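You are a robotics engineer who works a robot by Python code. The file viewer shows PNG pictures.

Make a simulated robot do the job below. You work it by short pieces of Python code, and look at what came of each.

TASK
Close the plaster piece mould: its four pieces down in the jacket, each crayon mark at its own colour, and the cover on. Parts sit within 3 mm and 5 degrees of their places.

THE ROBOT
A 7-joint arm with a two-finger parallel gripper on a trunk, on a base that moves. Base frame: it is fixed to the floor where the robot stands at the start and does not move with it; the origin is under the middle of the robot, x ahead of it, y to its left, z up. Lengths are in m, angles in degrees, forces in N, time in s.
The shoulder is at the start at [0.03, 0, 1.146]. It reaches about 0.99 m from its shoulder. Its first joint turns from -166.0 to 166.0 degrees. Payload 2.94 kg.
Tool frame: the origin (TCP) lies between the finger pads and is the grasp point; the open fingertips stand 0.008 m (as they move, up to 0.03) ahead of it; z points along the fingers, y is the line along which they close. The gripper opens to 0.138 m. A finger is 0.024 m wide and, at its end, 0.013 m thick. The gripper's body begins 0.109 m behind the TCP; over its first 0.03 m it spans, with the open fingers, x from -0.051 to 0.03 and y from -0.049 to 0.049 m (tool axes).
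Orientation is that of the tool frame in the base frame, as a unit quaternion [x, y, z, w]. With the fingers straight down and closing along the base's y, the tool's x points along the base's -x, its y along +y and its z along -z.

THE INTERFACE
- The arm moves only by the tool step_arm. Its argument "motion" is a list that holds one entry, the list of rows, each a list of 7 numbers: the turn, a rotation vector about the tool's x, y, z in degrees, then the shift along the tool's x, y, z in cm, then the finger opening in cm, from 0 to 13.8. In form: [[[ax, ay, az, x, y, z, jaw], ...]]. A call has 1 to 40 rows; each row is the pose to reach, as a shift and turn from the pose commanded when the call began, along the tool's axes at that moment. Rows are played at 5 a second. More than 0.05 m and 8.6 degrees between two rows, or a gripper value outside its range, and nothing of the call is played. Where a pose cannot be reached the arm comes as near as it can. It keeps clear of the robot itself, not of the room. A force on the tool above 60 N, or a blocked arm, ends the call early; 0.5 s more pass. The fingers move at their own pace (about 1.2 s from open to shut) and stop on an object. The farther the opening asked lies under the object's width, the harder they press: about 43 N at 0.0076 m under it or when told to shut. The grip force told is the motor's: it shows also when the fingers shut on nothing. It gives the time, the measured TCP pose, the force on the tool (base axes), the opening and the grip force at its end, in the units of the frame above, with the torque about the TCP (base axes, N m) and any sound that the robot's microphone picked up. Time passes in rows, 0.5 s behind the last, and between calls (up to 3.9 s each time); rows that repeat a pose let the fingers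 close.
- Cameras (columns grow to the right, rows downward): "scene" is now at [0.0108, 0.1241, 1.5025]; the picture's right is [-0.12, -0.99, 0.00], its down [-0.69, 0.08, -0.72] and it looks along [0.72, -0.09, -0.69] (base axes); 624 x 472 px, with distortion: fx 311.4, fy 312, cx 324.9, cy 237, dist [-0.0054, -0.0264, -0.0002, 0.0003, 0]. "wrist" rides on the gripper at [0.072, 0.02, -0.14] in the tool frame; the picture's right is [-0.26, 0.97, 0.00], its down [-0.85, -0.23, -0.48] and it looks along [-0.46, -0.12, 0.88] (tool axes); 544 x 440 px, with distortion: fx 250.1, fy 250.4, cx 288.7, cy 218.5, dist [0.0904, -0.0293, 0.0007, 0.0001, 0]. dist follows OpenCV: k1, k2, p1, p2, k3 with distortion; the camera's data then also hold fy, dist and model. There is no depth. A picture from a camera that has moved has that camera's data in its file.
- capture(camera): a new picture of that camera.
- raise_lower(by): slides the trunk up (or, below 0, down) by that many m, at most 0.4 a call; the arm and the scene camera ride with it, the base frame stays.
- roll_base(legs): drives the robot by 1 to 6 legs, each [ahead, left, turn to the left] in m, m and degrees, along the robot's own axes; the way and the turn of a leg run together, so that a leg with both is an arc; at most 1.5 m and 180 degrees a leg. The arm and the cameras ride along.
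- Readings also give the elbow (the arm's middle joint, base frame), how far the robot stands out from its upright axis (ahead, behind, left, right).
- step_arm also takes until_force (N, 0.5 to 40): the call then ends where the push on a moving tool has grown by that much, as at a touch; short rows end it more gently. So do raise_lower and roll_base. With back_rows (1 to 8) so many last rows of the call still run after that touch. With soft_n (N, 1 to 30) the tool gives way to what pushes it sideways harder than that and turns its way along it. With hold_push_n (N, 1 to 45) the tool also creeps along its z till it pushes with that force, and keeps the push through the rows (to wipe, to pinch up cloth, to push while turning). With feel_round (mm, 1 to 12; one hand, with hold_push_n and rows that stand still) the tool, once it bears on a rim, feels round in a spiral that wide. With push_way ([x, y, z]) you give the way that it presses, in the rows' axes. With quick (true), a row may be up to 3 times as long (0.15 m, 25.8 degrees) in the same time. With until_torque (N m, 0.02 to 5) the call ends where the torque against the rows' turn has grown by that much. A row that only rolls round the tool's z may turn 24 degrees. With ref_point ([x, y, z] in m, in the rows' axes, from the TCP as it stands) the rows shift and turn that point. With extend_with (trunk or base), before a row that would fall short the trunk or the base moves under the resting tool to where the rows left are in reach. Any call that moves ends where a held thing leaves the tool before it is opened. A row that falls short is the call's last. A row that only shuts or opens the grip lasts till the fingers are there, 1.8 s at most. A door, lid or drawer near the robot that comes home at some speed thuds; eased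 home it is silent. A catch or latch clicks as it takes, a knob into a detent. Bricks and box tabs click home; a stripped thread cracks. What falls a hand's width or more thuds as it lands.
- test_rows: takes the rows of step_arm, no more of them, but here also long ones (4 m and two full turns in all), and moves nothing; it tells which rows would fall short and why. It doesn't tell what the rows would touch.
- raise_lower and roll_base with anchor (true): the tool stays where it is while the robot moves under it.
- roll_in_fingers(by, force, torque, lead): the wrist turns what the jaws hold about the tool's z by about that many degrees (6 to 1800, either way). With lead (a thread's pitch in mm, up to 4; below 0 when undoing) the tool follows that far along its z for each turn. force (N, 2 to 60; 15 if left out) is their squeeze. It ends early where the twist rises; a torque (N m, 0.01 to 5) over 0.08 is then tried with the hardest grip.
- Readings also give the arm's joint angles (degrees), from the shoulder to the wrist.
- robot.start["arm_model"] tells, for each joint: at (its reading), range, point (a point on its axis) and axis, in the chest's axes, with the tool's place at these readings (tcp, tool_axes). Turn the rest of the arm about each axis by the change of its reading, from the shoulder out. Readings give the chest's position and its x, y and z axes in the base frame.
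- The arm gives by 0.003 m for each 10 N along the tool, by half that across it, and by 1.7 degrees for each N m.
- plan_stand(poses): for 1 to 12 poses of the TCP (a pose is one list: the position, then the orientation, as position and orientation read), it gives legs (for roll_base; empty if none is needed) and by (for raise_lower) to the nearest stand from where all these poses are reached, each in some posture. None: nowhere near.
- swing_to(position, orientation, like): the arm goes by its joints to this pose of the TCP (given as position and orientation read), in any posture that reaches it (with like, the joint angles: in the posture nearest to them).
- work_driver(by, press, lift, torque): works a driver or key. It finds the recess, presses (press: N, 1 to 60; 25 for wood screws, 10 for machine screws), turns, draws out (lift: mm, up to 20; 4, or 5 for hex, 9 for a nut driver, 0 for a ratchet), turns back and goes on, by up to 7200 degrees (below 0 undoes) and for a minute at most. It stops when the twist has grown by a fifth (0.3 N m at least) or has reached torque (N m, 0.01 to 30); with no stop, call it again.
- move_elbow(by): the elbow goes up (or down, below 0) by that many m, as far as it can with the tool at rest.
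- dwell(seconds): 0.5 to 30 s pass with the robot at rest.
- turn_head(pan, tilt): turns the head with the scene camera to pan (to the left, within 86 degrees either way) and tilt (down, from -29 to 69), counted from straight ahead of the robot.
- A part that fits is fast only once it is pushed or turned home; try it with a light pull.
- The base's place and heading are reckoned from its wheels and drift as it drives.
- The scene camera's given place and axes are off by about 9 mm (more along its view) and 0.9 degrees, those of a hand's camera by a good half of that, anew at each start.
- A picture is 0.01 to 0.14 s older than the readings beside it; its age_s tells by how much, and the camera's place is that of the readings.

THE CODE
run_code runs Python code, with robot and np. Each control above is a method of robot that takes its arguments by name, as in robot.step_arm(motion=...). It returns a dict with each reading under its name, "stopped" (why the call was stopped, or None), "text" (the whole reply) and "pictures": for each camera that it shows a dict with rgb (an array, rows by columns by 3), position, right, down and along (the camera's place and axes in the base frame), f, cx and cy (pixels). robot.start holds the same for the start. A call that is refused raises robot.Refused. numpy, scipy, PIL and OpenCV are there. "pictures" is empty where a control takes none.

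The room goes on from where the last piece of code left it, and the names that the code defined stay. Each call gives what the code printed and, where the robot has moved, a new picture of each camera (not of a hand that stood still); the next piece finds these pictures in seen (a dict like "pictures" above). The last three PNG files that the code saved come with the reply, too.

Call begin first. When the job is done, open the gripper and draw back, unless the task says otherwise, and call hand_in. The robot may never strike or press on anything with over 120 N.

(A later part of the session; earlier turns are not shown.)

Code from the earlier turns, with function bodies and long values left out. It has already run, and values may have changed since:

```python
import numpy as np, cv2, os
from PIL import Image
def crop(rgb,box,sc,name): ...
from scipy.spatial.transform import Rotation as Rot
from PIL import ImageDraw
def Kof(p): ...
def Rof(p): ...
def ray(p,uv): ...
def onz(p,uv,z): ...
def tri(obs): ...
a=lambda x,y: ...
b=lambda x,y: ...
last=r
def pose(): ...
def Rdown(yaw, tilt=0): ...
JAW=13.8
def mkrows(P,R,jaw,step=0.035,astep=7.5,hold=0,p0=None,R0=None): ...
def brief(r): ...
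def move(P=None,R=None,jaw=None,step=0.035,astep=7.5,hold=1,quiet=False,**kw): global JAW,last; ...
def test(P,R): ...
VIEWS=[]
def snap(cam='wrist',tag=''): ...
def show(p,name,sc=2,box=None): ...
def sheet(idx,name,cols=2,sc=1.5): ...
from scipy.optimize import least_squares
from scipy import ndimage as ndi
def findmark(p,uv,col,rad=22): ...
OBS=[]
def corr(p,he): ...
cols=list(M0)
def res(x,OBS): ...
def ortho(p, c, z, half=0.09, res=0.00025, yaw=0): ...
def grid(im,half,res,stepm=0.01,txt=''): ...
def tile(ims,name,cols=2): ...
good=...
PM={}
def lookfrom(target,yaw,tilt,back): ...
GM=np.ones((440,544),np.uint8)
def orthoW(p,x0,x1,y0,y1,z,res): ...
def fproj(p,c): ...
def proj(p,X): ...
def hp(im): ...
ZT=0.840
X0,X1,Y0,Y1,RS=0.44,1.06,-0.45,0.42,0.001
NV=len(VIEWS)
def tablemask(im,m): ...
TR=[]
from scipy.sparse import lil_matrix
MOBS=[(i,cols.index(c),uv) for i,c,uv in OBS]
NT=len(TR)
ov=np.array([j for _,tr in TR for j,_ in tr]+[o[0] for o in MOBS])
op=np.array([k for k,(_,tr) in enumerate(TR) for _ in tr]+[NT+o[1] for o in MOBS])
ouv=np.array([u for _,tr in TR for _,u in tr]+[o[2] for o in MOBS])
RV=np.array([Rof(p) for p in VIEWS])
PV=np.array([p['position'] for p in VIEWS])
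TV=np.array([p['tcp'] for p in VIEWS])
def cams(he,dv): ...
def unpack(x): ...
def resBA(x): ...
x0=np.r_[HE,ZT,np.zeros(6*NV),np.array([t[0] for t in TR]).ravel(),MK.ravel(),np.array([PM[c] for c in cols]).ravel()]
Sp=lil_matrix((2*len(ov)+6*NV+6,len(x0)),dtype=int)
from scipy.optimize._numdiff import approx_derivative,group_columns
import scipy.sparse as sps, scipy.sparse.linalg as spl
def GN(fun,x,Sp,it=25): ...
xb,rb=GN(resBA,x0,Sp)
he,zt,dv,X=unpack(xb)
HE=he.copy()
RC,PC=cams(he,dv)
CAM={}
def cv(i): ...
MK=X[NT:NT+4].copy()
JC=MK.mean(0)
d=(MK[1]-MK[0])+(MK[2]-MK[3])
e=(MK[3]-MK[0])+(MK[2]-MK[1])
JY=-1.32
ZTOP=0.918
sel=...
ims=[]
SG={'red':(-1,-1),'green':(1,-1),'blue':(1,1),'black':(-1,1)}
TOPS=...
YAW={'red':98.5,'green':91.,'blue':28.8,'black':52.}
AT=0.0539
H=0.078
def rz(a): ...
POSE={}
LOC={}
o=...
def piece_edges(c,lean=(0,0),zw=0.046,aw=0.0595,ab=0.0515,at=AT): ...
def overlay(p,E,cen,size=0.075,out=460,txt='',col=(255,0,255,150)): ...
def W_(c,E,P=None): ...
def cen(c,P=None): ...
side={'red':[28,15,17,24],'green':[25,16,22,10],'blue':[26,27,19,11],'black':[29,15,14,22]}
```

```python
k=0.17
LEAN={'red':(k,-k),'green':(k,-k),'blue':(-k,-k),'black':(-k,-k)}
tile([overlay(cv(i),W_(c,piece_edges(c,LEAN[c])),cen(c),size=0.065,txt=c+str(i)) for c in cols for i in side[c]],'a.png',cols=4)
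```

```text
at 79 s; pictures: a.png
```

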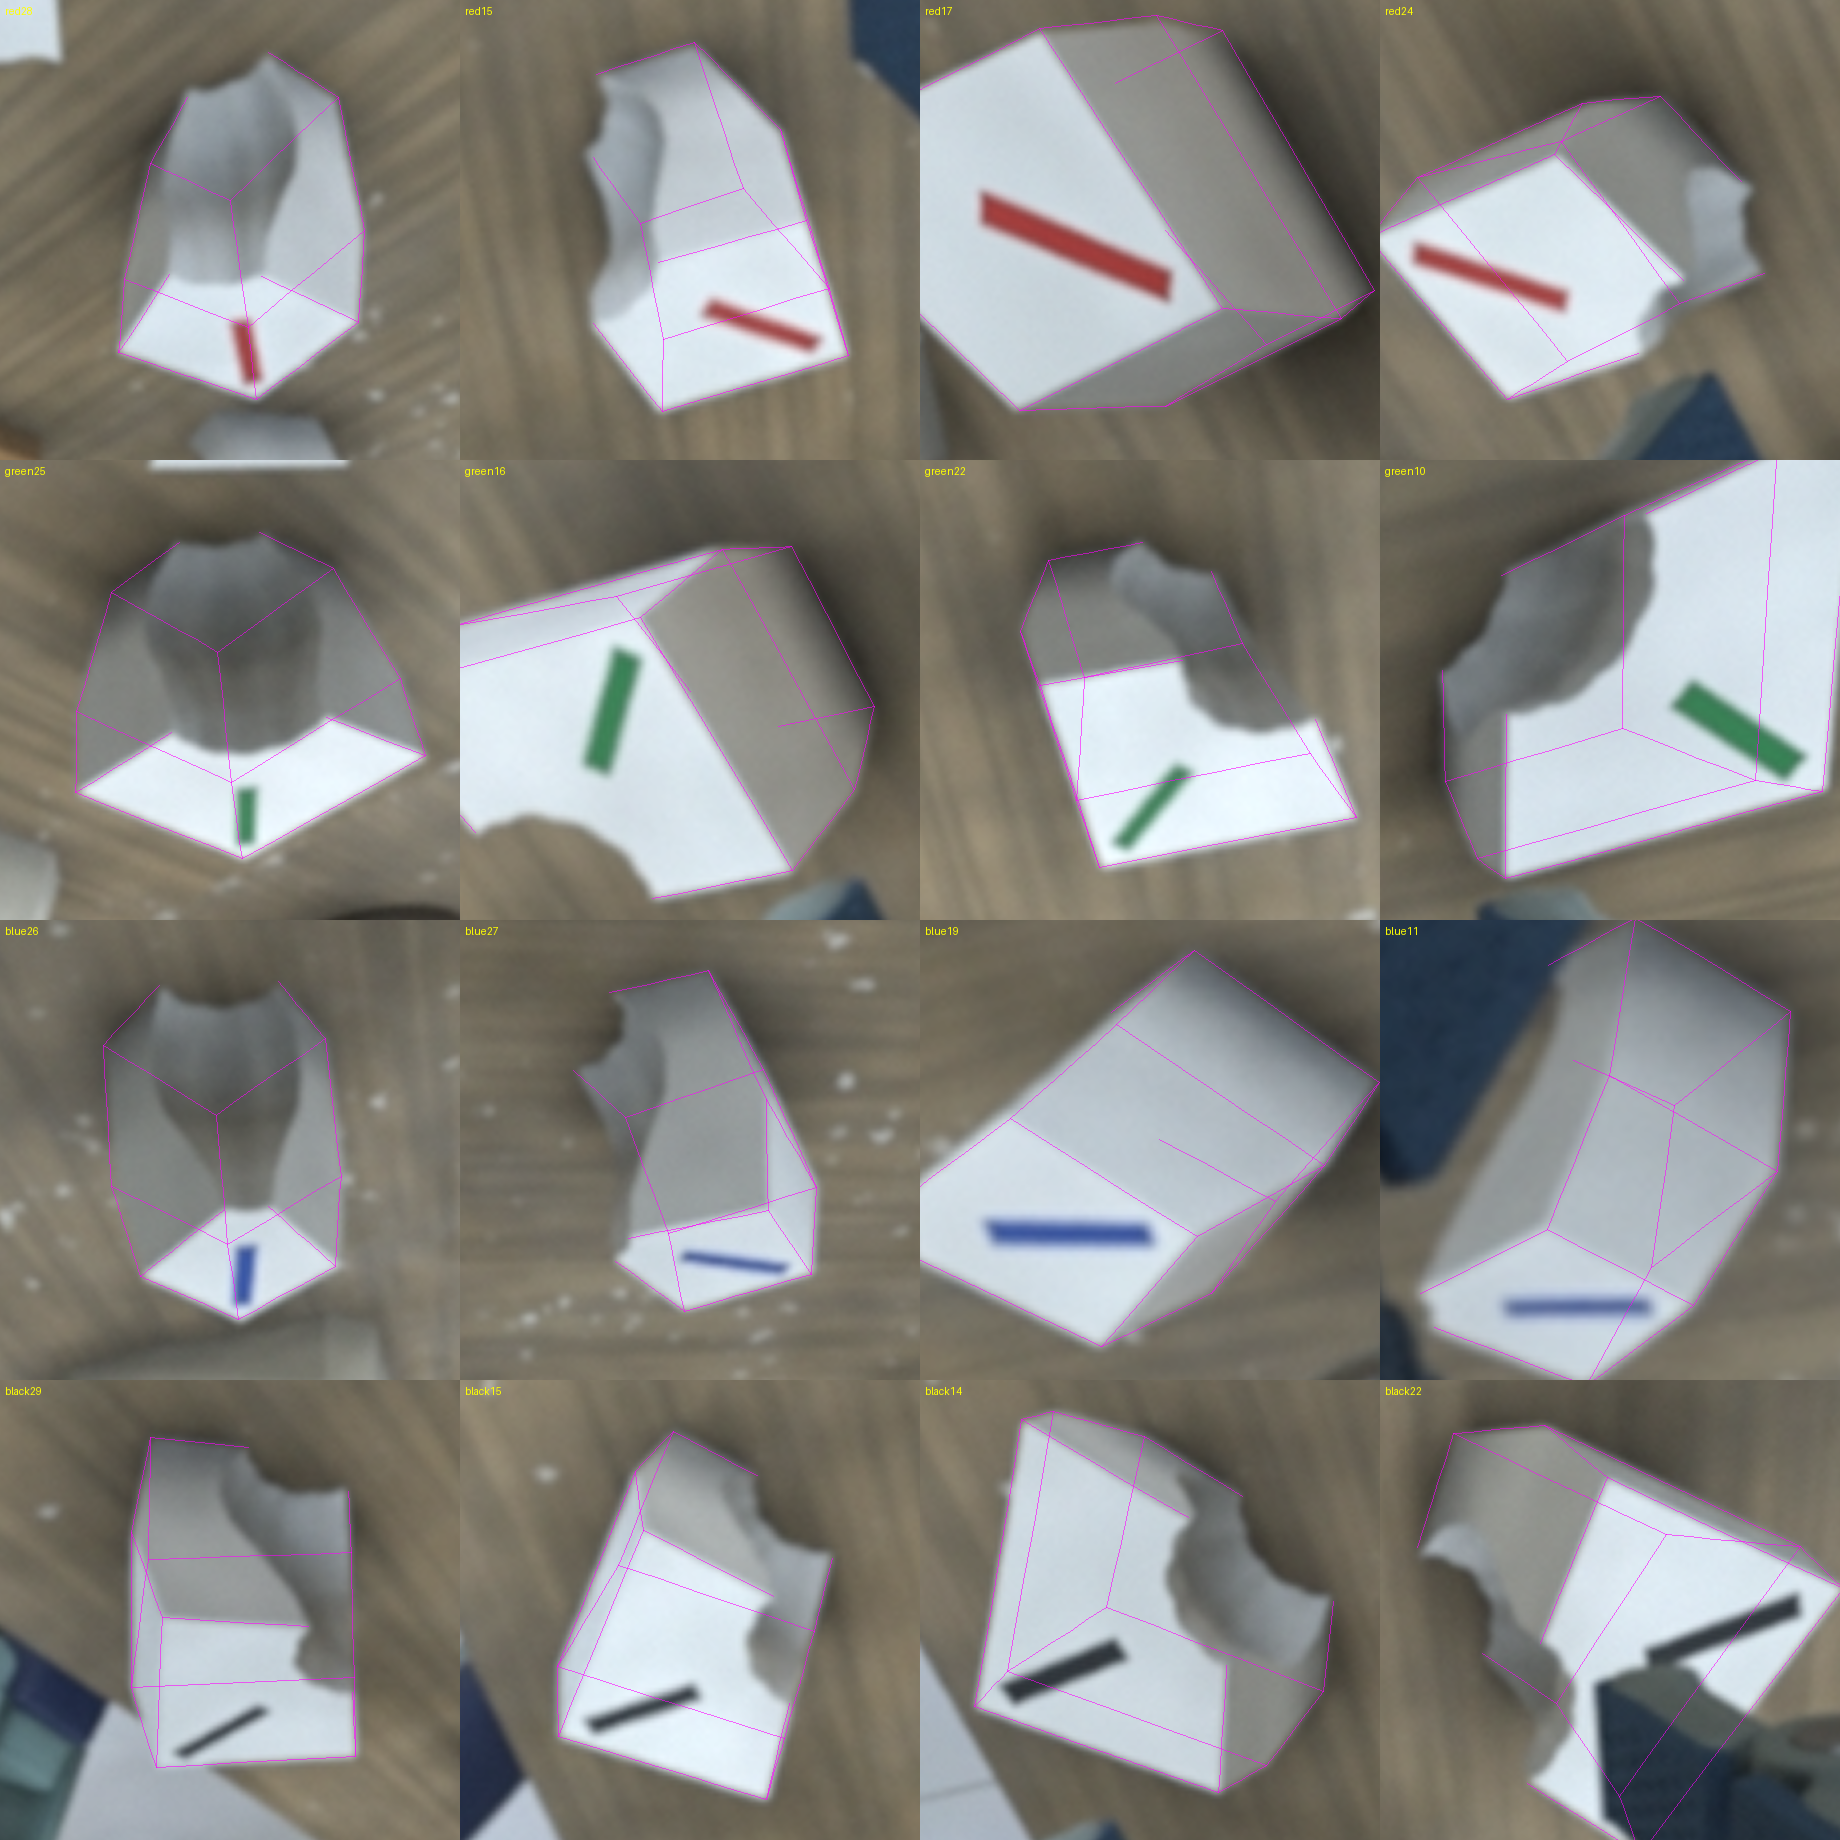

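```python
GR={'blue':((0.0365,0.0322),3.75),'black':((-0.0365,0.0258),5.85),'red':((-0.031,-0.0365),-91.4)}
def graspxy(c,P=None):
    o,R=P or POSE[c];return o+R.apply([*GR[c][0],0])
p0,R0=pose();move(p0+[0,0,0.05],R0,hold=0,quiet=True)
g=graspxy('blue')
move([0.72,0.12,1.03],Rdown(-40),hold=0,quiet=True)
move([g[0],g[1],1.0],Rdown(YAW['blue']+3.75),hold=3)
FI={}
for jw in [13.8,9,7,5,3]:
    move(jaw=jw,hold=5);snap(tag='jaw');FI[jw]=len(VIEWS)-1
def toolcam():
    p=dict(VIEWS[-1]);Rs=[];Ps=[]
    for v in VIEWS:
        if v['cam']!='wrist':continue
        Rt=Rot.from_quat(v['q']);q=corr(v,HE);Rs.append(Rt.inv()*Rot.from_matrix(Rof(q)));Ps.append(Rt.inv().apply(q['position']-v['tcp']))
    R=Rot.concatenate(Rs).mean().as_matrix();p['position']=np.mean(Ps,0);p['right'],p['down'],p['along']=R.T
    print(np.std(Ps,0));return p
TC=toolcam();print(TC['position'],TC['along'])
ims=[]
for jw,i in FI.items():
    p=dict(TC);p['rgb']=VIEWS[i]['rgb'];E=[]
    for s_ in(-1,1):
        y=s_*jw/200
        for z in (0,0.01,0.02,0.03): E.append((np.array([-0.012,y,z]),np.array([0.012,y,z])))
        for x in (-0.012,0.012): E.append((np.array([x,y,-0.01]),np.array([x,y,0.03])))
    ims.append(overlay(p,E,np.array([0,0,0.01]),size=max(0.05,jw/200+0.015),out=620,txt=str(jw)))
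tile(ims,'a.png',cols=3)
```

```text
t 84.8 p [0.8375, 0.0197, 0.9977] yaw 32.3 z [-0.004 -0.001 -1.   ] F [-0.6, -0.1, 0.0] T [-0.02, 0.04, -0.02] w 0.138 gf 0.1 q [23.1, 46.8, 37.6, 74.5, -28.6, 68.3, -15.8] chest [0.2143, 0.0309, 1.145] stop None ['mean force: [0.09, 0.01, 0.16]', "joints allow a turn about the tool's z of: [230.0, -170.0]"]
t 86.1 p [0.8373, 0.0198, 0.9979] yaw 32.3 z [-0.004 -0.001 -1.   ] F [0.4, -0.6, -0.2] T [0.01, 0.0, 0.03] w 0.138 gf 0.0 q [23.1, 46.7, 37.6, 74.6, -28.6, 68.3, -15.8] chest [0.2142, 0.0309, 1.145] stop None ['mean force: [0.15, -0.03, 0.02]', "joints allow a turn about the tool's z of: [230.0, -170.0]"]
view 30 wrist jaw
t 87.9 p [0.8373, 0.0197, 0.9979] yaw 32.3 z [-0.004 -0.001 -1.   ] F [-0.1, -0.2, -0.4] T [-0.01, -0.01, -0.02] w 0.0902 gf 0.2 q [23.1, 46.7, 37.6, 74.6, -28.6, 68.3, -15.8] chest [0.2142, 0.0309, 1.145] stop None ['mean force: [0.18, 0.09, 0.16]', "joints allow a turn about the tool's z of: [230.0, -170.0]"]
view 31 wrist jaw
t 89.5 p [0.8373, 0.0198, 0.9979] yaw 32.3 z [-0.004 -0.001 -1.   ] F [0.8, -0.3, -0.5] T [0.0, 0.01, 0.0] w 0.0702 gf 0.0 q [23.1, 46.7, 37.6, 74.6, -28.6, 68.3, -15.8] chest [0.2142, 0.0309, 1.145] stop None ['mean force: [-0.17, 0.15, -0.09]', "joints allow a turn about the tool's z of: [230.0, -170.0]"]
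view 32 wrist jaw
t 91.3 p [0.8373, 0.0198, 0.9979] yaw 32.3 z [-0.004 -0.001 -1.   ] F [-0.2, -0.1, -0.9] T [-0.01, -0.01, -0.01] w 0.0498 gf 0.1 q [23.1, 46.7, 37.6, 74.6, -28.6, 68.3, -15.8] chest [0.2142, 0.0309, 1.145] stop None ['mean force: [0.01, 0.1, 0.2]', "joints allow a turn about the tool's z of: [230.0, -170.0]"]
view 33 wrist jaw
t 92.9 p [0.8373, 0.0198, 0.9979] yaw 32.3 z [-0.004 -0.001 -1.   ] F [0.2, 0.1, 0.4] T [-0.01, -0.02, 0.03] w 0.0299 gf 0.1 q [23.1, 46.7, 37.6, 74.6, -28.6, 68.3, -15.8] chest [0.2142, 0.0309, 1.145] stop None ['mean force: [-0.05, 0.12, 0.09]', "joints allow a turn about the tool's z of: [230.0, -170.0]"]
view 34 wrist jaw
[0.0012 0.0013 0.0009]
[ 0.0735  0.0199 -0.142 ] [-0.4606 -0.1286  0.8783]
at 93 s; pictures: scene, wrist, a.png
```

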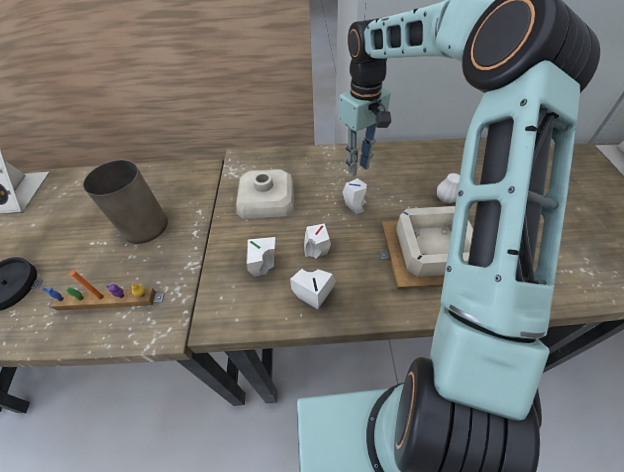

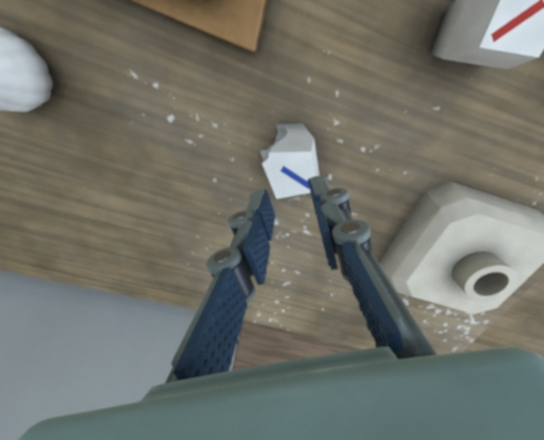

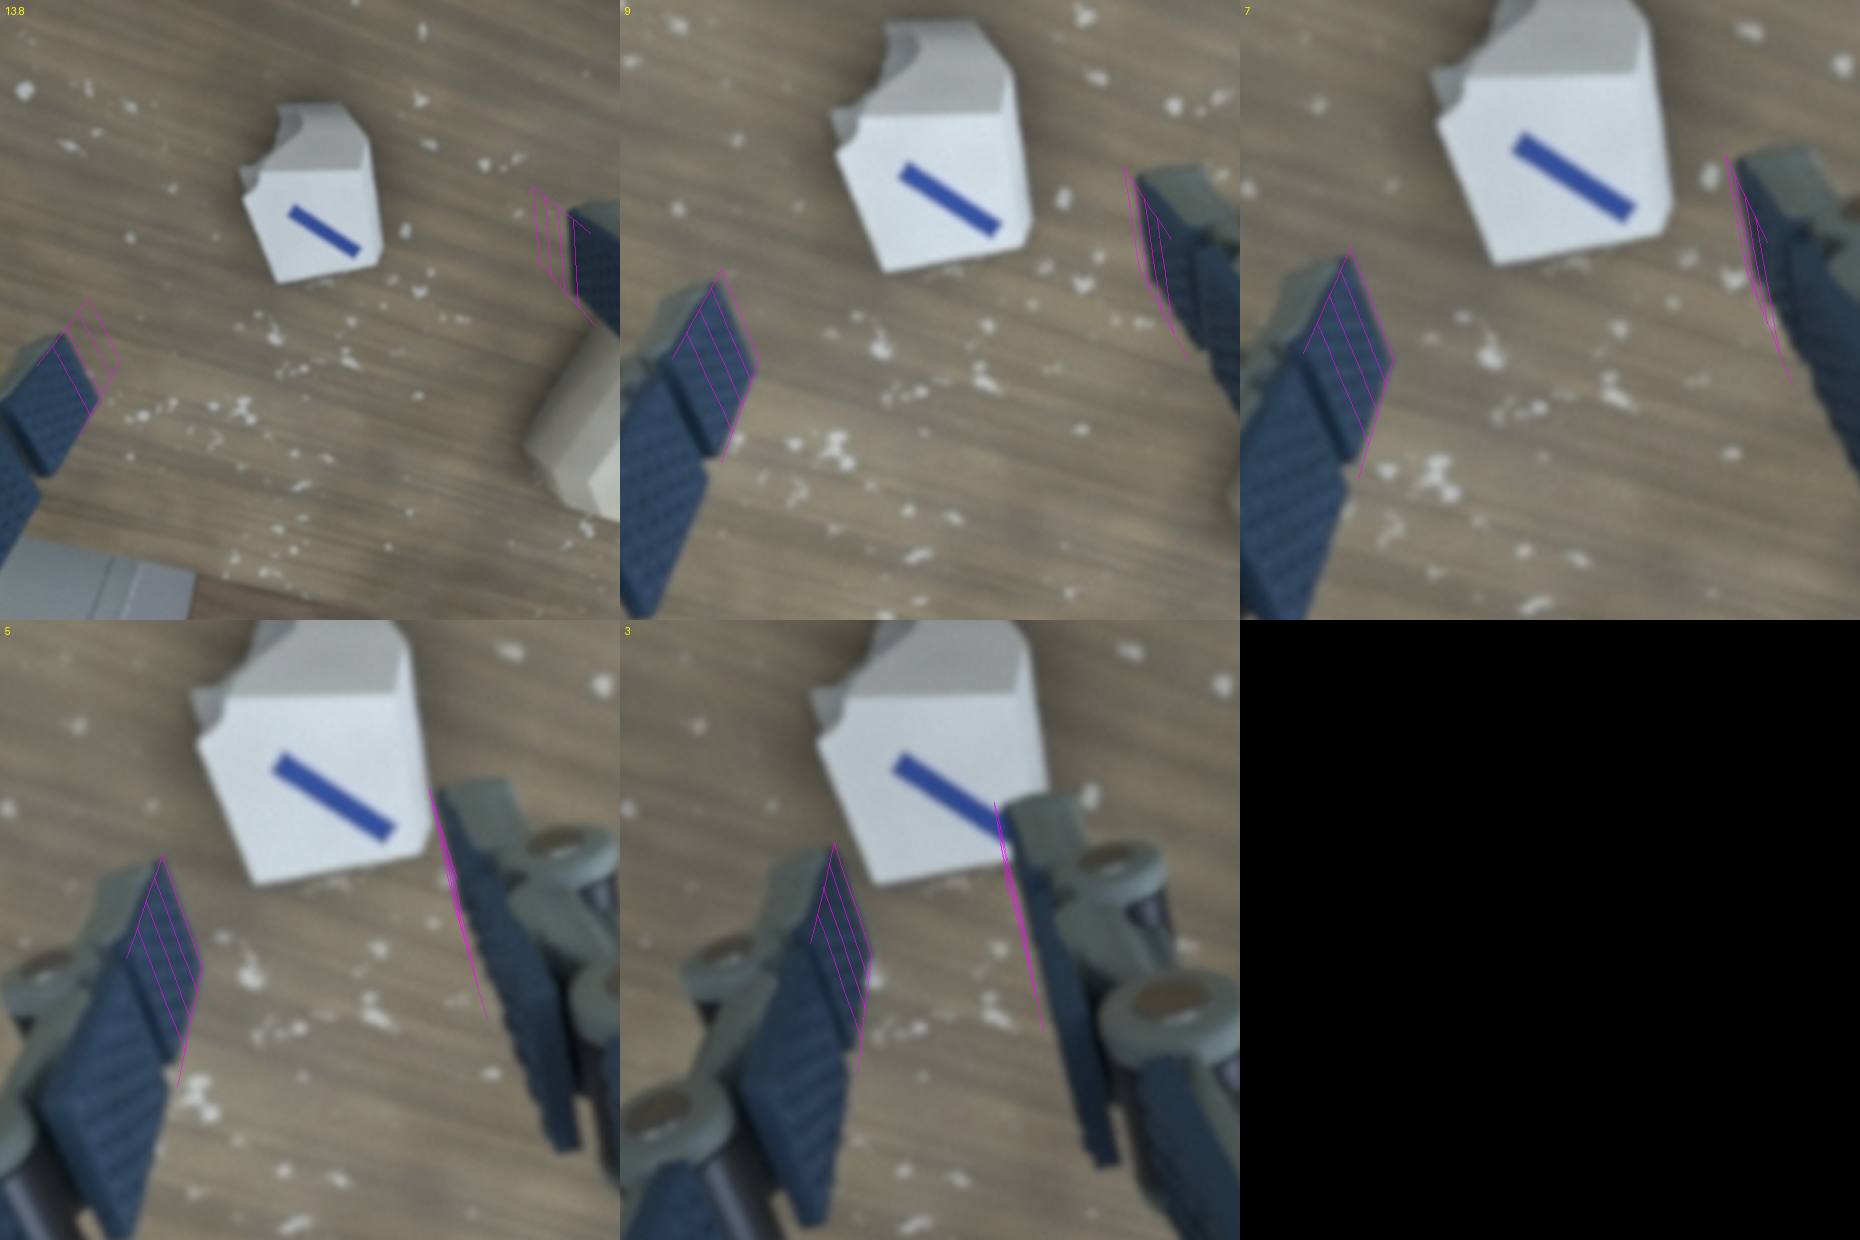

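```python
ZT=float(zt)
stack=[];
for i in range(NV):
    im,m=orthoW(cv(i),X0,X1,Y0,Y1,ZT,RS);m=cv2.erode(tablemask(im,m).astype(np.uint8),np.ones((9,9)))>0
    g=hp(im);g[~m]=np.nan;stack.append(g)
import warnings;warnings.simplefilter('ignore')
stack=np.array(stack);MOS=np.nan_to_num(np.nanmedian(stack,0)).astype(np.float32);CNT=(~np.isnan(stack)).sum(0)
mm=cv2.erode((CNT>=3).astype(np.uint8),np.ones((25,25)))
FP=cv2.goodFeaturesToTrack(MOS,900,0.01,12,mask=mm,blockSize=13).reshape(-1,2).astype(int)
FP=[(u,v) for u,v in FP if 22<u<MOS.shape[1]-23 and 22<v<MOS.shape[0]-23 and cv2.cornerMinEigenVal(MOS[v-12:v+13,u-12:u+13],15)[12,12]>0.15]
print(len(FP))
RTC=Rot.from_matrix(Rof(TC));PTC=np.array(TC['position'])
def setcam(p,P,R):
    q=dict(p);q['position']=np.array(P);q['right'],q['down'],q['along']=R.as_matrix().T;return q
def toolof(p):
    R=Rot.from_matrix(Rof(p))*RTC.inv();return p['position']-R.apply(PTC),R
def camof(p,P,R): return setcam(p,P+R.apply(PTC),R*RTC)
def robust(e,c):
    n=np.linalg.norm(e,axis=-1,keepdims=True) if e.ndim>1 else np.abs(e)
    return e*np.sqrt(np.log1p((n/c)**2))*c/np.maximum(n,1e-9)
def localize(i,verbose=True):
    global GM
    p=corr(VIEWS[i],HE);GM0=GM;GM=np.ones_like(GM0);GM[345:]=0;GM[:2]=0;GM[:,:2]=0;GM[:,-2:]=0
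    im,m=orthoW(p,X0,X1,Y0,Y1,ZT,RS);GM=GM0
    m=cv2.erode(tablemask(im,m).astype(np.uint8),np.ones((29,29)))>0;g=hp(im)
    Xs=[];U=[]
    for u,v in FP:
        if not m[v,u]:continue
        c=cv2.matchTemplate(g[v-19:v+20,u-19:u+20],MOS[v-12:v+13,u-12:u+13],cv2.TM_CCOEFF_NORMED)
        b_,a_=np.unravel_index(c.argmax(),c.shape)
        if c.max()<0.75 or not(0<a_<14 and 0<b_<14): continue
        du=a_-7+0.5*(c[b_,a_-1]-c[b_,a_+1])/(c[b_,a_-1]-2*c[b_,a_]+c[b_,a_+1])
        dv=b_-7+0.5*(c[b_-1,a_]-c[b_+1,a_])/(c[b_-1,a_]-2*c[b_,a_]+c[b_+1,a_])
        Xs.append([X0+v*RS,Y0+u*RS,ZT]);U.append(proj(p,[X0+(v+dv)*RS,Y0+(u+du)*RS,ZT])[0])
    Xs=np.array(Xs).reshape(-1,3);U=np.array(U).reshape(-1,2);P,R=toolof(p)
    def mk(x): return camof(p,P+x[:3],Rot.from_rotvec(x[3:])*R)
    def f(x): return np.r_[robust((proj(mk(x),Xs)-U)/0.3,1.5).ravel(),x[:3]/0.0008,x[3:]/0.002]
    s_=least_squares(f,np.zeros(6),x_scale=0.001);CAM[i]=mk(s_.x);P,R=toolof(CAM[i])
    if verbose: print('loc',i,'n',len(Xs),'res %.2f'%np.median(np.linalg.norm(proj(CAM[i],Xs)-U,axis=1)),'tool',P,'ypr',(R*Rdown(0).inv()).as_euler('ZYX',degrees=True).round(2),'vs reading mm',((P-VIEWS[i]['tcp'])*1000).round(1))
    return P,R
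for i in range(30,35):localize(i)
tile([overlay(cv(30),W_('blue',piece_edges('blue',LEAN['blue'])),cen('blue'),size=0.06,out=600)],'a.png',cols=1)
```

```text
130
loc 30 n 65 res 0.09 tool [0.8361 0.0217 0.9983] ypr [32.26  0.24  0.02] vs reading mm [-1.2  1.9  0.4]
loc 31 n 53 res 0.09 tool [0.8361 0.0217 0.9983] ypr [32.26  0.24  0.02] vs reading mm [-1.2  2.   0.4]
loc 32 n 52 res 0.09 tool [0.8361 0.0217 0.9982] ypr [32.26  0.23  0.  ] vs reading mm [-1.2  1.9  0.3]
loc 33 n 44 res 0.10 tool [0.836  0.0217 0.9982] ypr [32.26  0.21  0.  ] vs reading mm [-1.3  1.9  0.3]
loc 34 n 42 res 0.10 tool [0.8361 0.0217 0.9981] ypr [32.26  0.23  0.01] vs reading mm [-1.2  1.9  0.2]
at 93 s; pictures: a.png
```

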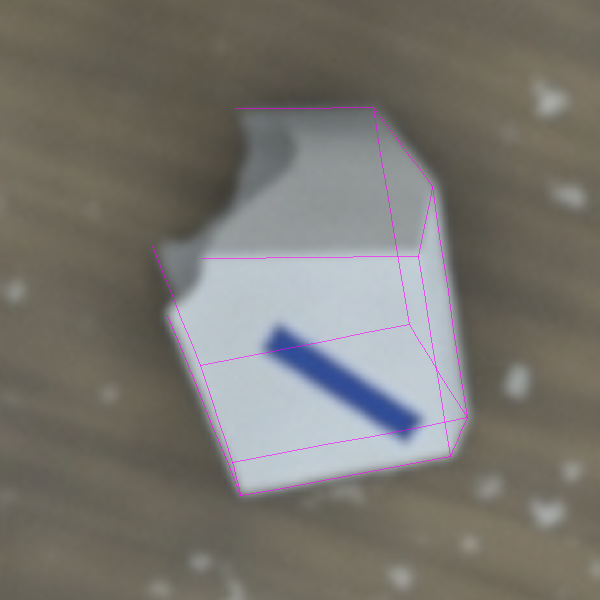

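```python
# shape vector per piece: o1,s1,l1,o2,s2,l2 ; shared: H,at,zw,aw,ab, mark r0,r1,halfwidth
SH={}
for c in cols:
    L=LOC[c];v=[]
    for (o,i),ln in zip([(L[1],L[2]),(L[4],L[3])],LEAN[c]):
        ax=0 if abs(o[0])>abs(o[1]) else 1;ot=1-ax
        v+=[o[ot],(o[ot]-i[ot])/(abs(o[ax])-abs(i[ax])),ln]
    SH[c]=np.array(v)
AXS={c:[0 if abs(LOC[c][k][0])>abs(LOC[c][k][1]) else 1 for k in (1,4)] for c in cols}
GS=np.array([0.078,0.0539,0.046,0.0595,0.0515,0.036,0.067,0.0026])
def model(c,sh=None,gs=None):
    sh=SH[c] if sh is None else sh;gs=GS if gs is None else gs
    H,at,zw,aw,ab,r0,r1,hw=gs;sg=np.array(SG[c],float);lev=[(H,at),(zw,aw),(0,ab)]
    cor=[np.array([sg[0]*a,sg[1]*a,z]) for z,a in lev];E=[];up=np.array([0,0,1.]);NU=[];NL=[]
    for j in range(2):
        ax=AXS[c][j];ot=1-ax;o,s_,ln=sh[3*j:3*j+3]
        def pt(a,z):
            p=np.zeros(3);p[ax]=sg[ax]*a;p[ot]=o+s_*(a-0.0539)+ln*(H-z);p[2]=z;return p
        nu=np.zeros(3);nu[ax]=sg[ax];nl=nu.copy();nu[2]=(aw-at)/(H-zw);nl[2]=-(aw-ab)/zw
        n=np.zeros(3);n[ot]=1;n[ax]=-s_*sg[ax];n[2]=ln;n*=-sg[ot]
        v=[pt(a,z) for z,a in lev];NU.append(nu);NL.append(nl)
        E+=[(v[0],v[1],nu,n),(v[1],v[2],nl,n),(cor[0],v[0],up,nu),(cor[1],v[1],nu,nl),(cor[2],v[2],nl,-up),(v[0],pt(0.021,H),up,n),(v[2],pt(0.026,0),-up,n)]
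    E+=[(cor[0],cor[1],NU[0],NU[1]),(cor[1],cor[2],NL[0],NL[1])]
    d=np.r_[sg,0]/2**.5;t=np.array([-d[1],d[0],0]);z=up*H
    for s_ in (-1,1):E.append((z+d*r0+t*hw*s_,z+d*r1+t*hw*s_,up,up))
    for r in (r0,r1):E.append((z+d*r-t*hw*.3,z+d*r+t*hw*.3,up,up))
    return E
def samples(E,step=0.004):
    out=[]
    for k,e in enumerate(E):
        L=np.linalg.norm(e[1]-e[0]);n=max(1,int((L-0.004)/step))
        out+=[(k,t) for t in ((0.002+(np.arange(n)+.5)/n*(L-0.004))/L if L>0.006 else [0.5])]
    return np.array([o[0] for o in out]),np.array([o[1] for o in out])
def pts(E,ks,ts):
    A=np.array([e[0] for e in E])[ks];B=np.array([e[1] for e in E])[ks];return A+(B-A)*ts[:,None],B-A
def measure(p,E,o,R,rng=3.0,mask=None,ming=4,occl=None):
    ks,ts=samples(E);X,D=pts(E,ks,ts);Xw=R.apply(X)+o;V=p['position']-Xw;V/=np.linalg.norm(V,axis=1,keepdims=True)
    n1=R.apply(np.array([e[2]/np.linalg.norm(e[2]) for e in E])[ks]);n2=R.apply(np.array([e[3]/np.linalg.norm(e[3]) for e in E])[ks])
    a1=(n1*V).sum(1);a2=(n2*V).sum(1);vis=(np.maximum(a1,a2)>0.15)&~((np.minimum(a1,a2)>-0.02)&(np.minimum(a1,a2)<0.15))
    if occl is not None: vis&=~occl(p['position'],Xw)
    uv=proj(p,Xw);t=proj(p,Xw+R.apply(D)*0.01)-uv;t/=np.linalg.norm(t,axis=1,keepdims=True);n=np.c_[-t[:,1],t[:,0]]
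    g=cv2.GaussianBlur(p['rgb'].astype(np.float32).min(2),(0,0),0.6)
    ss=np.arange(-rng-1,rng+1.01,0.25);Hh,Ww=g.shape
    prof=np.mean([ndi.map_coordinates(g,[(uv[:,1:]+n[:,1:]*ss+t[:,1:]*w),(uv[:,:1]+n[:,:1]*ss+t[:,:1]*w)],order=3,mode='nearest') for w in(-1,0,1)],0)
    gr=np.abs(prof[:,4:]-prof[:,:-4]);s2=ss[2:-2];b=gr.argmax(1);ar=np.arange(len(b))
    ok=vis&(b>1)&(b<len(s2)-2)&(gr.max(1)>ming)&(uv[:,0]>4)&(uv[:,0]<Ww-4)&(uv[:,1]>4)&(uv[:,1]<Hh-4)
    if mask is not None: ok&=mask[np.clip(uv[:,1],0,Hh-1).astype(int),np.clip(uv[:,0],0,Ww-1).astype(int)]>0
    b=np.clip(b,1,len(s2)-2);off=s2[b]+0.25*0.5*(gr[ar,b-1]-gr[ar,b+1])/(gr[ar,b-1]-2*gr[ar,b]+gr[ar,b+1]-1e-9)
    w=np.clip(gr.max(1)/15,0.3,1)
    return ks[ok],ts[ok],(uv+n*off[:,None])[ok],n[ok],w[ok]
allv={'red':[10,12,13,14,15,16,17,22,23,24,28],'green':[10,11,15,16,22,23,24,25,29],'blue':[10,11,16,17,18,19,21,22,26,27,30],'black':[10,11,12,13,14,15,24,25,28,29]}
for it in range(3):
    MS={c:[(i,)+measure(cv(i),model(c),*POSE[c],mask=GM,rng=3 if it==0 else 2) for i in allv[c]] for c in cols}
    def un(x): return x[:8],{c:x[8+9*k:14+9*k] for k,c in enumerate(cols)},{c:(np.r_[x[14+9*k:16+9*k],ZT],rz(np.degrees(x[16+9*k]))) for k,c in enumerate(cols)}
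    def f(x):
        gs,sh,po=un(x);r=[]
        for c in cols:
            E=model(c,sh[c],gs)
            for i,ks,ts,uv,n,w in MS[c]:
                if len(ks): r.append(w*((proj(cv(i),po[c][1].apply(pts(E,ks,ts)[0])+po[c][0])-uv)*n).sum(1))
        return np.r_[robust(np.concatenate(r)/0.3,1.5),(gs[1]-0.0539)/1e-5]
    x=np.r_[GS,np.concatenate([np.r_[SH[c],POSE[c][0][:2],POSE[c][1].as_rotvec()[2]] for c in cols])]
    s_=least_squares(f,x,x_scale='jac',max_nfev=15);GS,SH,POSE=un(s_.x)
    print(GS*1000,np.median(np.abs(s_.fun))*0.3,len(s_.fun))
for c in cols: print(c,SH[c],POSE[c][0],np.degrees(POSE[c][1].as_rotvec()[2]))
def EW(c,P=None): return W_(c,[e[:2] for e in model(c)],P)
tile([overlay(cv(i),EW(c),cen(c),size=0.065,txt=c+str(i)) for c in cols for i in side[c][:3]],'a.png',cols=4)
```

```text
[78.0813 53.9    45.1354 59.4579 51.2553 35.839  67.1215  2.6268] 0.11290792407050278 2961
[78.0821 53.9    45.1319 59.4467 51.2488 35.8375 67.1149  2.6253] 0.10905870015528626 2955
[78.0814 53.9    45.1346 59.4454 51.2487 35.8372 67.1145  2.6255] 0.10933998583852633 2959
red [-0.0098 -0.0726  0.1615 -0.0047 -0.2122 -0.1694] [0.6466 0.1662 0.8402] 98.14072862711646
green [-0.0104 -0.0638  0.1686  0.0142  0.1339 -0.164 ] [0.6233 0.2488 0.8402] 91.2348145225334
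blue [ 0.0133  0.1415 -0.1457  0.0153  0.1703 -0.1585] [ 0.8209 -0.0223  0.8402] 28.63415514324335
black [-0.0052 -0.1987 -0.1607  0.016   0.1715 -0.1603] [0.5933 0.1623 0.8402] 51.99597039010318
at 93 s; pictures: a.png
```

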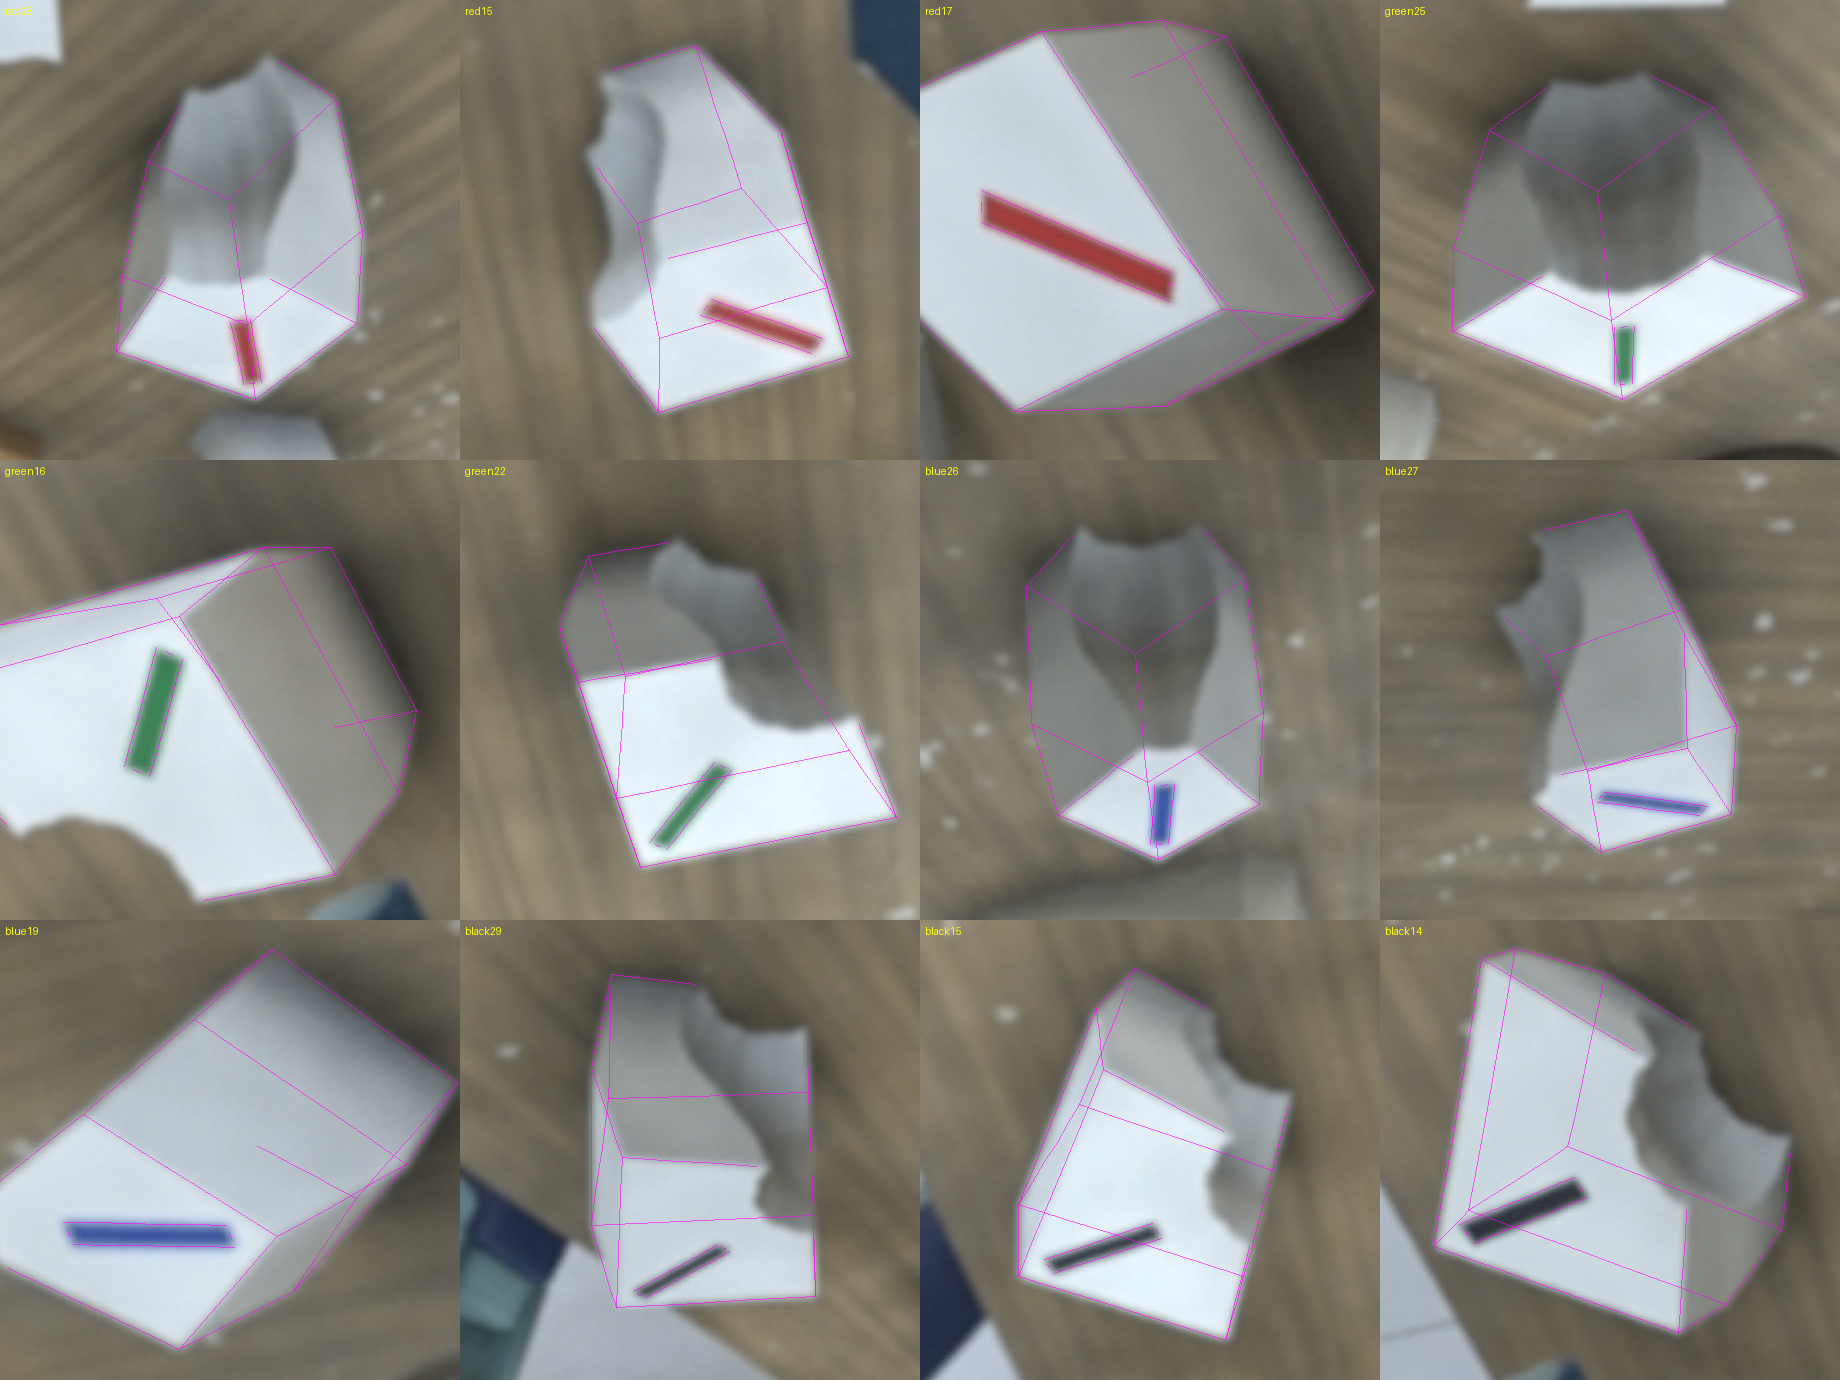

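```python
EST=None
def look(tag=''):
    global EST
    snap(tag=tag);EST=localize(len(VIEWS)-1);return len(VIEWS)-1
def go(P=None,R=None,jaw=None,step=0.03,astep=7,hold=3,quiet=False,**kw):
    global last,JAW,EST
    p0,R0=EST
    if P is None:P=p0
    if R is None:R=R0
    if jaw is not None:JAW=jaw
    rows=mkrows(P,R,JAW,step,astep,hold,p0,R0);assert len(rows)<=40
    last=robot.step_arm(motion=[rows],**kw)
    EST=(np.array(P,float),R) if not last['stopped'] else pose()
    if not quiet or last['stopped']:brief(last)
    return last
def yawof(R): return (R*Rdown(0).inv()).as_euler('ZYX',degrees=True)[0]
def pyaw(P): return P[1].as_euler('ZYX',degrees=True)[0]
GR['blue']=((0.041,0.0329),4.0)
c='blue';g=graspxy(c);Rg=Rdown(pyaw(POSE[c])+GR[c][1])
look()
go([g[0],g[1],0.965],Rg,jaw=8);i=look()
print('err',(EST[0]-[g[0],g[1],0.965])*1000)
go([g[0],g[1],0.923],Rg,step=0.012,until_force=6);i=look()
print('err',(EST[0]-[g[0],g[1],0.923])*1000)
tile([overlay(cv(i),EW(c),cen(c),size=0.085,out=800)],'a.png',cols=1)
```

```text
view 35 wrist 
loc 35 n 42 res 0.11 tool [0.8361 0.0217 0.9982] ypr [32.25  0.23  0.  ] vs reading mm [-1.2  1.9  0.3]
t 94.0 p [0.8425, 0.0258, 0.967] yaw 32.9 z [ 0.002 -0.001 -1.   ] F [-0.1, -0.9, -0.9] T [-0.02, -0.02, -0.01] w 0.0795 gf 0.0 q [21.9, 49.3, 36.3, 75.2, -29.9, 64.7, -15.2] chest [0.2142, 0.0309, 1.145] stop None ['mean force: [0.21, 0.03, 0.12]', "joints allow a turn about the tool's z of: [230.0, -170.0]"]
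view 36 wrist 
loc 36 n 51 res 0.11 tool [0.8418 0.0261 0.9668] ypr [32.78 -0.09 -0.32] vs reading mm [-0.7  0.3 -0.2]
err [ 0.6209 -0.1116  1.7833]
t 96.5 p [0.8407, 0.0262, 0.922] yaw 32.5 z [-0.006  0.007 -1.   ] F [0.0, -0.6, -0.5] T [-0.01, 0.02, 0.01] w 0.0795 gf 0.1 q [21.1, 52.6, 34.4, 76.5, -30.8, 60.5, -14.2] chest [0.2142, 0.0309, 1.145] stop None ['mean force: [0.12, 0.14, -0.14]', "joints allow a turn about the tool's z of: [230.0, -170.0]"]
view 37 wrist 
loc 37 n 41 res 0.10 tool [0.84   0.0272 0.9225] ypr [32.46  0.18  0.36] vs reading mm [-0.7  1.   0.5]
err [-1.1526  0.9835 -0.5209]
at 97 s; pictures: scene, wrist, a.png
```

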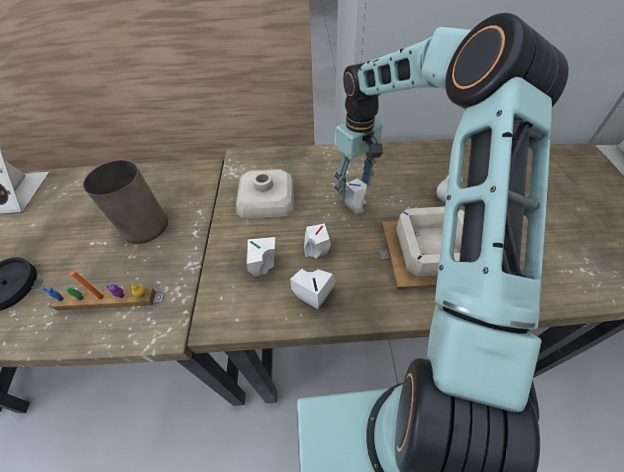

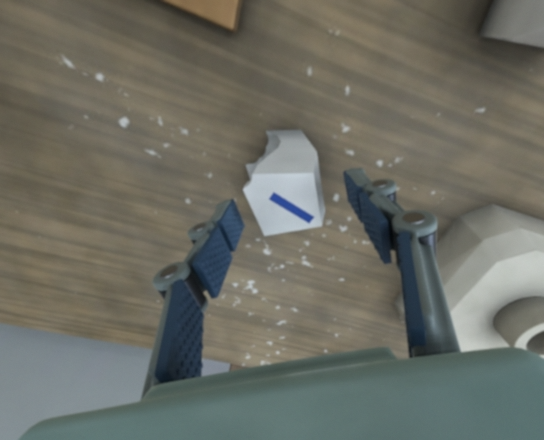

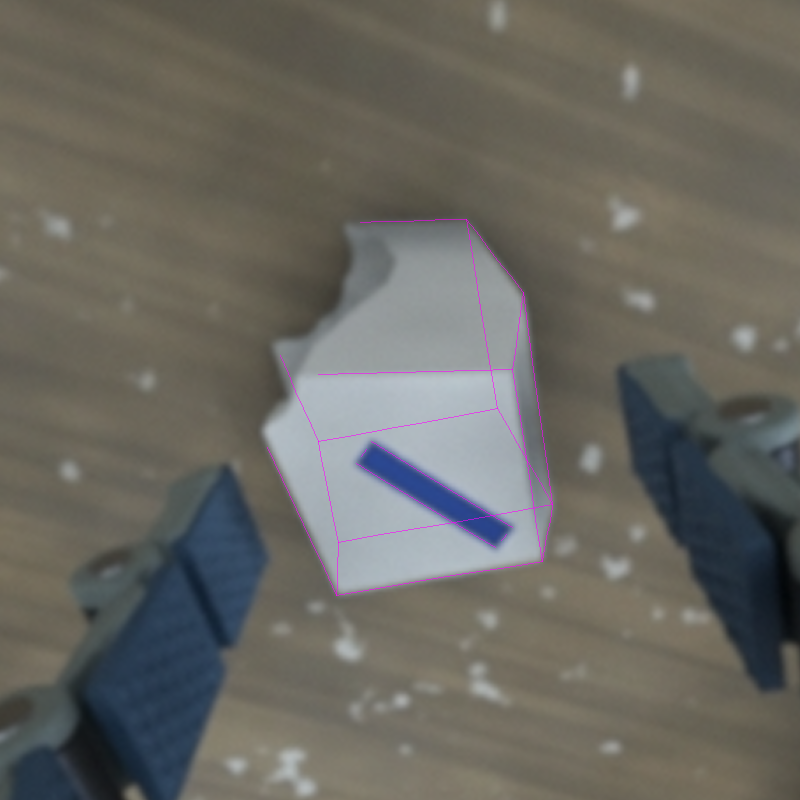

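```python
def fitpiece(p,c,P,its=(4,2.5,1.5),prior=(0.004,0.06),mask=None,occl=None,verbose=True):
    o,R=P;E=model(c);cc=np.array([SG[c][0]*0.035,SG[c][1]*0.035,0.06]);c0=R.apply(cc)+o;x=np.zeros(6)
    def mk(x):
        R2=Rot.from_rotvec(x[3:])*R;return c0+x[:3]-R2.apply(cc),R2
    ps=p if isinstance(p,list) else [p]
    for rng in its:
        Ms=[]
        for q in ps:
            im=cv2.GaussianBlur(q['rgb'],(0,0),1).astype(int)
            fm=cv2.dilate((((im[...,2]-im[...,0])>16)&(im.max(2)<115)&(im[...,1]>im[...,0]+8)).astype(np.uint8),np.ones((3,3)))==0
            fm[345:]=False
            ks,ts,uv,n,w=measure(q,E,*mk(x),rng=rng,mask=fm,occl=occl);Ms.append((q,pts(E,ks,ts)[0],uv,n,w))
        def f(x):
            o2,R2=mk(x)
            return np.r_[np.concatenate([robust(w*((proj(q,R2.apply(X)+o2)-uv)*n).sum(1)/0.3,1.5) for q,X,uv,n,w in Ms]),x[:3]/prior[0],x[3:]/prior[1]]
        s_=least_squares(f,x,x_scale=0.001);x=s_.x
    if verbose: print('fit',c,'n',len(s_.fun)-6,'res %.2f'%(np.median(np.abs(s_.fun[:-6]))*0.3),'shift mm',(x[:3]*1000).round(1),'rot',np.degrees(x[3:]).round(2))
    return mk(x)
def comp(A,B): return A[0]+A[1].apply(B[0]),A[1]*B[1]
def inv(A): return -A[1].inv().apply(A[0]),A[1].inv()
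go([g[0],g[1],0.923],Rg,jaw=6.2);i=look();print('err',(EST[0]-[g[0],g[1],0.923])*1000)
go(jaw=5.3,hold=2);go(jaw=3.8,hold=5);i=look()
Pn=fitpiece(cv(i),c,POSE[c]);HAND=comp(inv(EST),Pn)
go(EST[0]+[0,0,0.02],step=0.007,hold=4);i=look()
Pn=fitpiece(cv(i),c,comp(EST,HAND));HAND=comp(inv(EST),Pn)
print(Pn[0],Pn[1].as_euler('ZYX',degrees=True))
tile([overlay(cv(i),EW(c,Pn),cen(c,Pn),size=0.07,out=800)],'a.png',cols=1)
```

```text
t 97.4 p [0.8427, 0.0253, 0.9223] yaw 32.5 z [ 0.003  0.005 -1.   ] F [1.0, -1.0, 0.3] T [0.01, -0.03, 0.01] w 0.0617 gf 0.0 q [21.2, 52.5, 34.4, 76.8, -30.9, 59.9, -14.2] chest [0.2142, 0.0309, 1.145] stop None ['mean force: [-0.34, 0.12, 0.21]', "joints allow a turn about the tool's z of: [230.0, -170.0]"]
view 38 wrist 
loc 38 n 42 res 0.12 tool [0.8413 0.0258 0.9224] ypr [32.44 -0.21 -0.04] vs reading mm [-1.4  0.5  0.1]
err [ 0.1644 -0.3978 -0.6361]
t 98.8 p [0.8427, 0.0253, 0.9223] yaw 32.5 z [ 0.003  0.005 -1.   ] F [-0.1, -0.3, -0.9] T [0.0, 0.01, 0.0] w 0.053 gf 0.2 q [21.2, 52.5, 34.4, 76.8, -30.9, 59.9, -14.2] chest [0.2142, 0.0309, 1.145] stop None ['mean force: [-0.02, 0.04, 0.04]', "joints allow a turn about the tool's z of: [230.0, -170.0]"]
t 100.6 p [0.8427, 0.0252, 0.9223] yaw 32.5 z [ 0.003  0.003 -1.   ] F [-0.2, -0.3, -0.4] T [0.0, -0.02, -0.01] w 0.0506 gf 42.5 q [21.2, 52.5, 34.4, 76.8, -31.0, 59.9, -14.2] chest [0.2142, 0.0309, 1.145] stop None ['mean force: [0.05, -0.31, -0.06]', "joints allow a turn about the tool's z of: [230.0, -170.0]"]
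view 39 wrist 
loc 39 n 43 res 0.15 tool [0.8414 0.0258 0.9223] ypr [32.44 -0.19 -0.03] vs reading mm [-1.3  0.6 -0. ]
fit blue n 46 res 0.09 shift mm [ 0.4  0.2 -1. ] rot [-0.34  0.13 -0.05]
t 102.1 p [0.844, 0.026, 0.9441] yaw 32.5 z [ 0.003  0.005 -1.   ] F [0.4, 0.1, -2.3] T [0.03, -0.01, -0.02] w 0.0506 gf 42.8 q [21.3, 50.8, 34.9, 76.0, -29.9, 62.1, -14.8] chest [0.2144, 0.0309, 1.145] stop None ['mean force: [-0.02, 0.27, -1.57]', "joints allow a turn about the tool's z of: [230.0, -170.0]"]
view 40 wrist 
loc 40 n 43 res 0.12 tool [0.8421 0.0268 0.9434] ypr [32.45 -0.23  0.01] vs reading mm [-1.9  0.8 -0.7]
fit blue n 48 res 0.09 shift mm [-0.  -0.   0.1] rot [-0.07 -0.03 -0.14]
[ 0.8217 -0.0214  0.8607] [28.4581  0.2399 -0.2659]
at 102 s; pictures: scene, wrist, a.png
```

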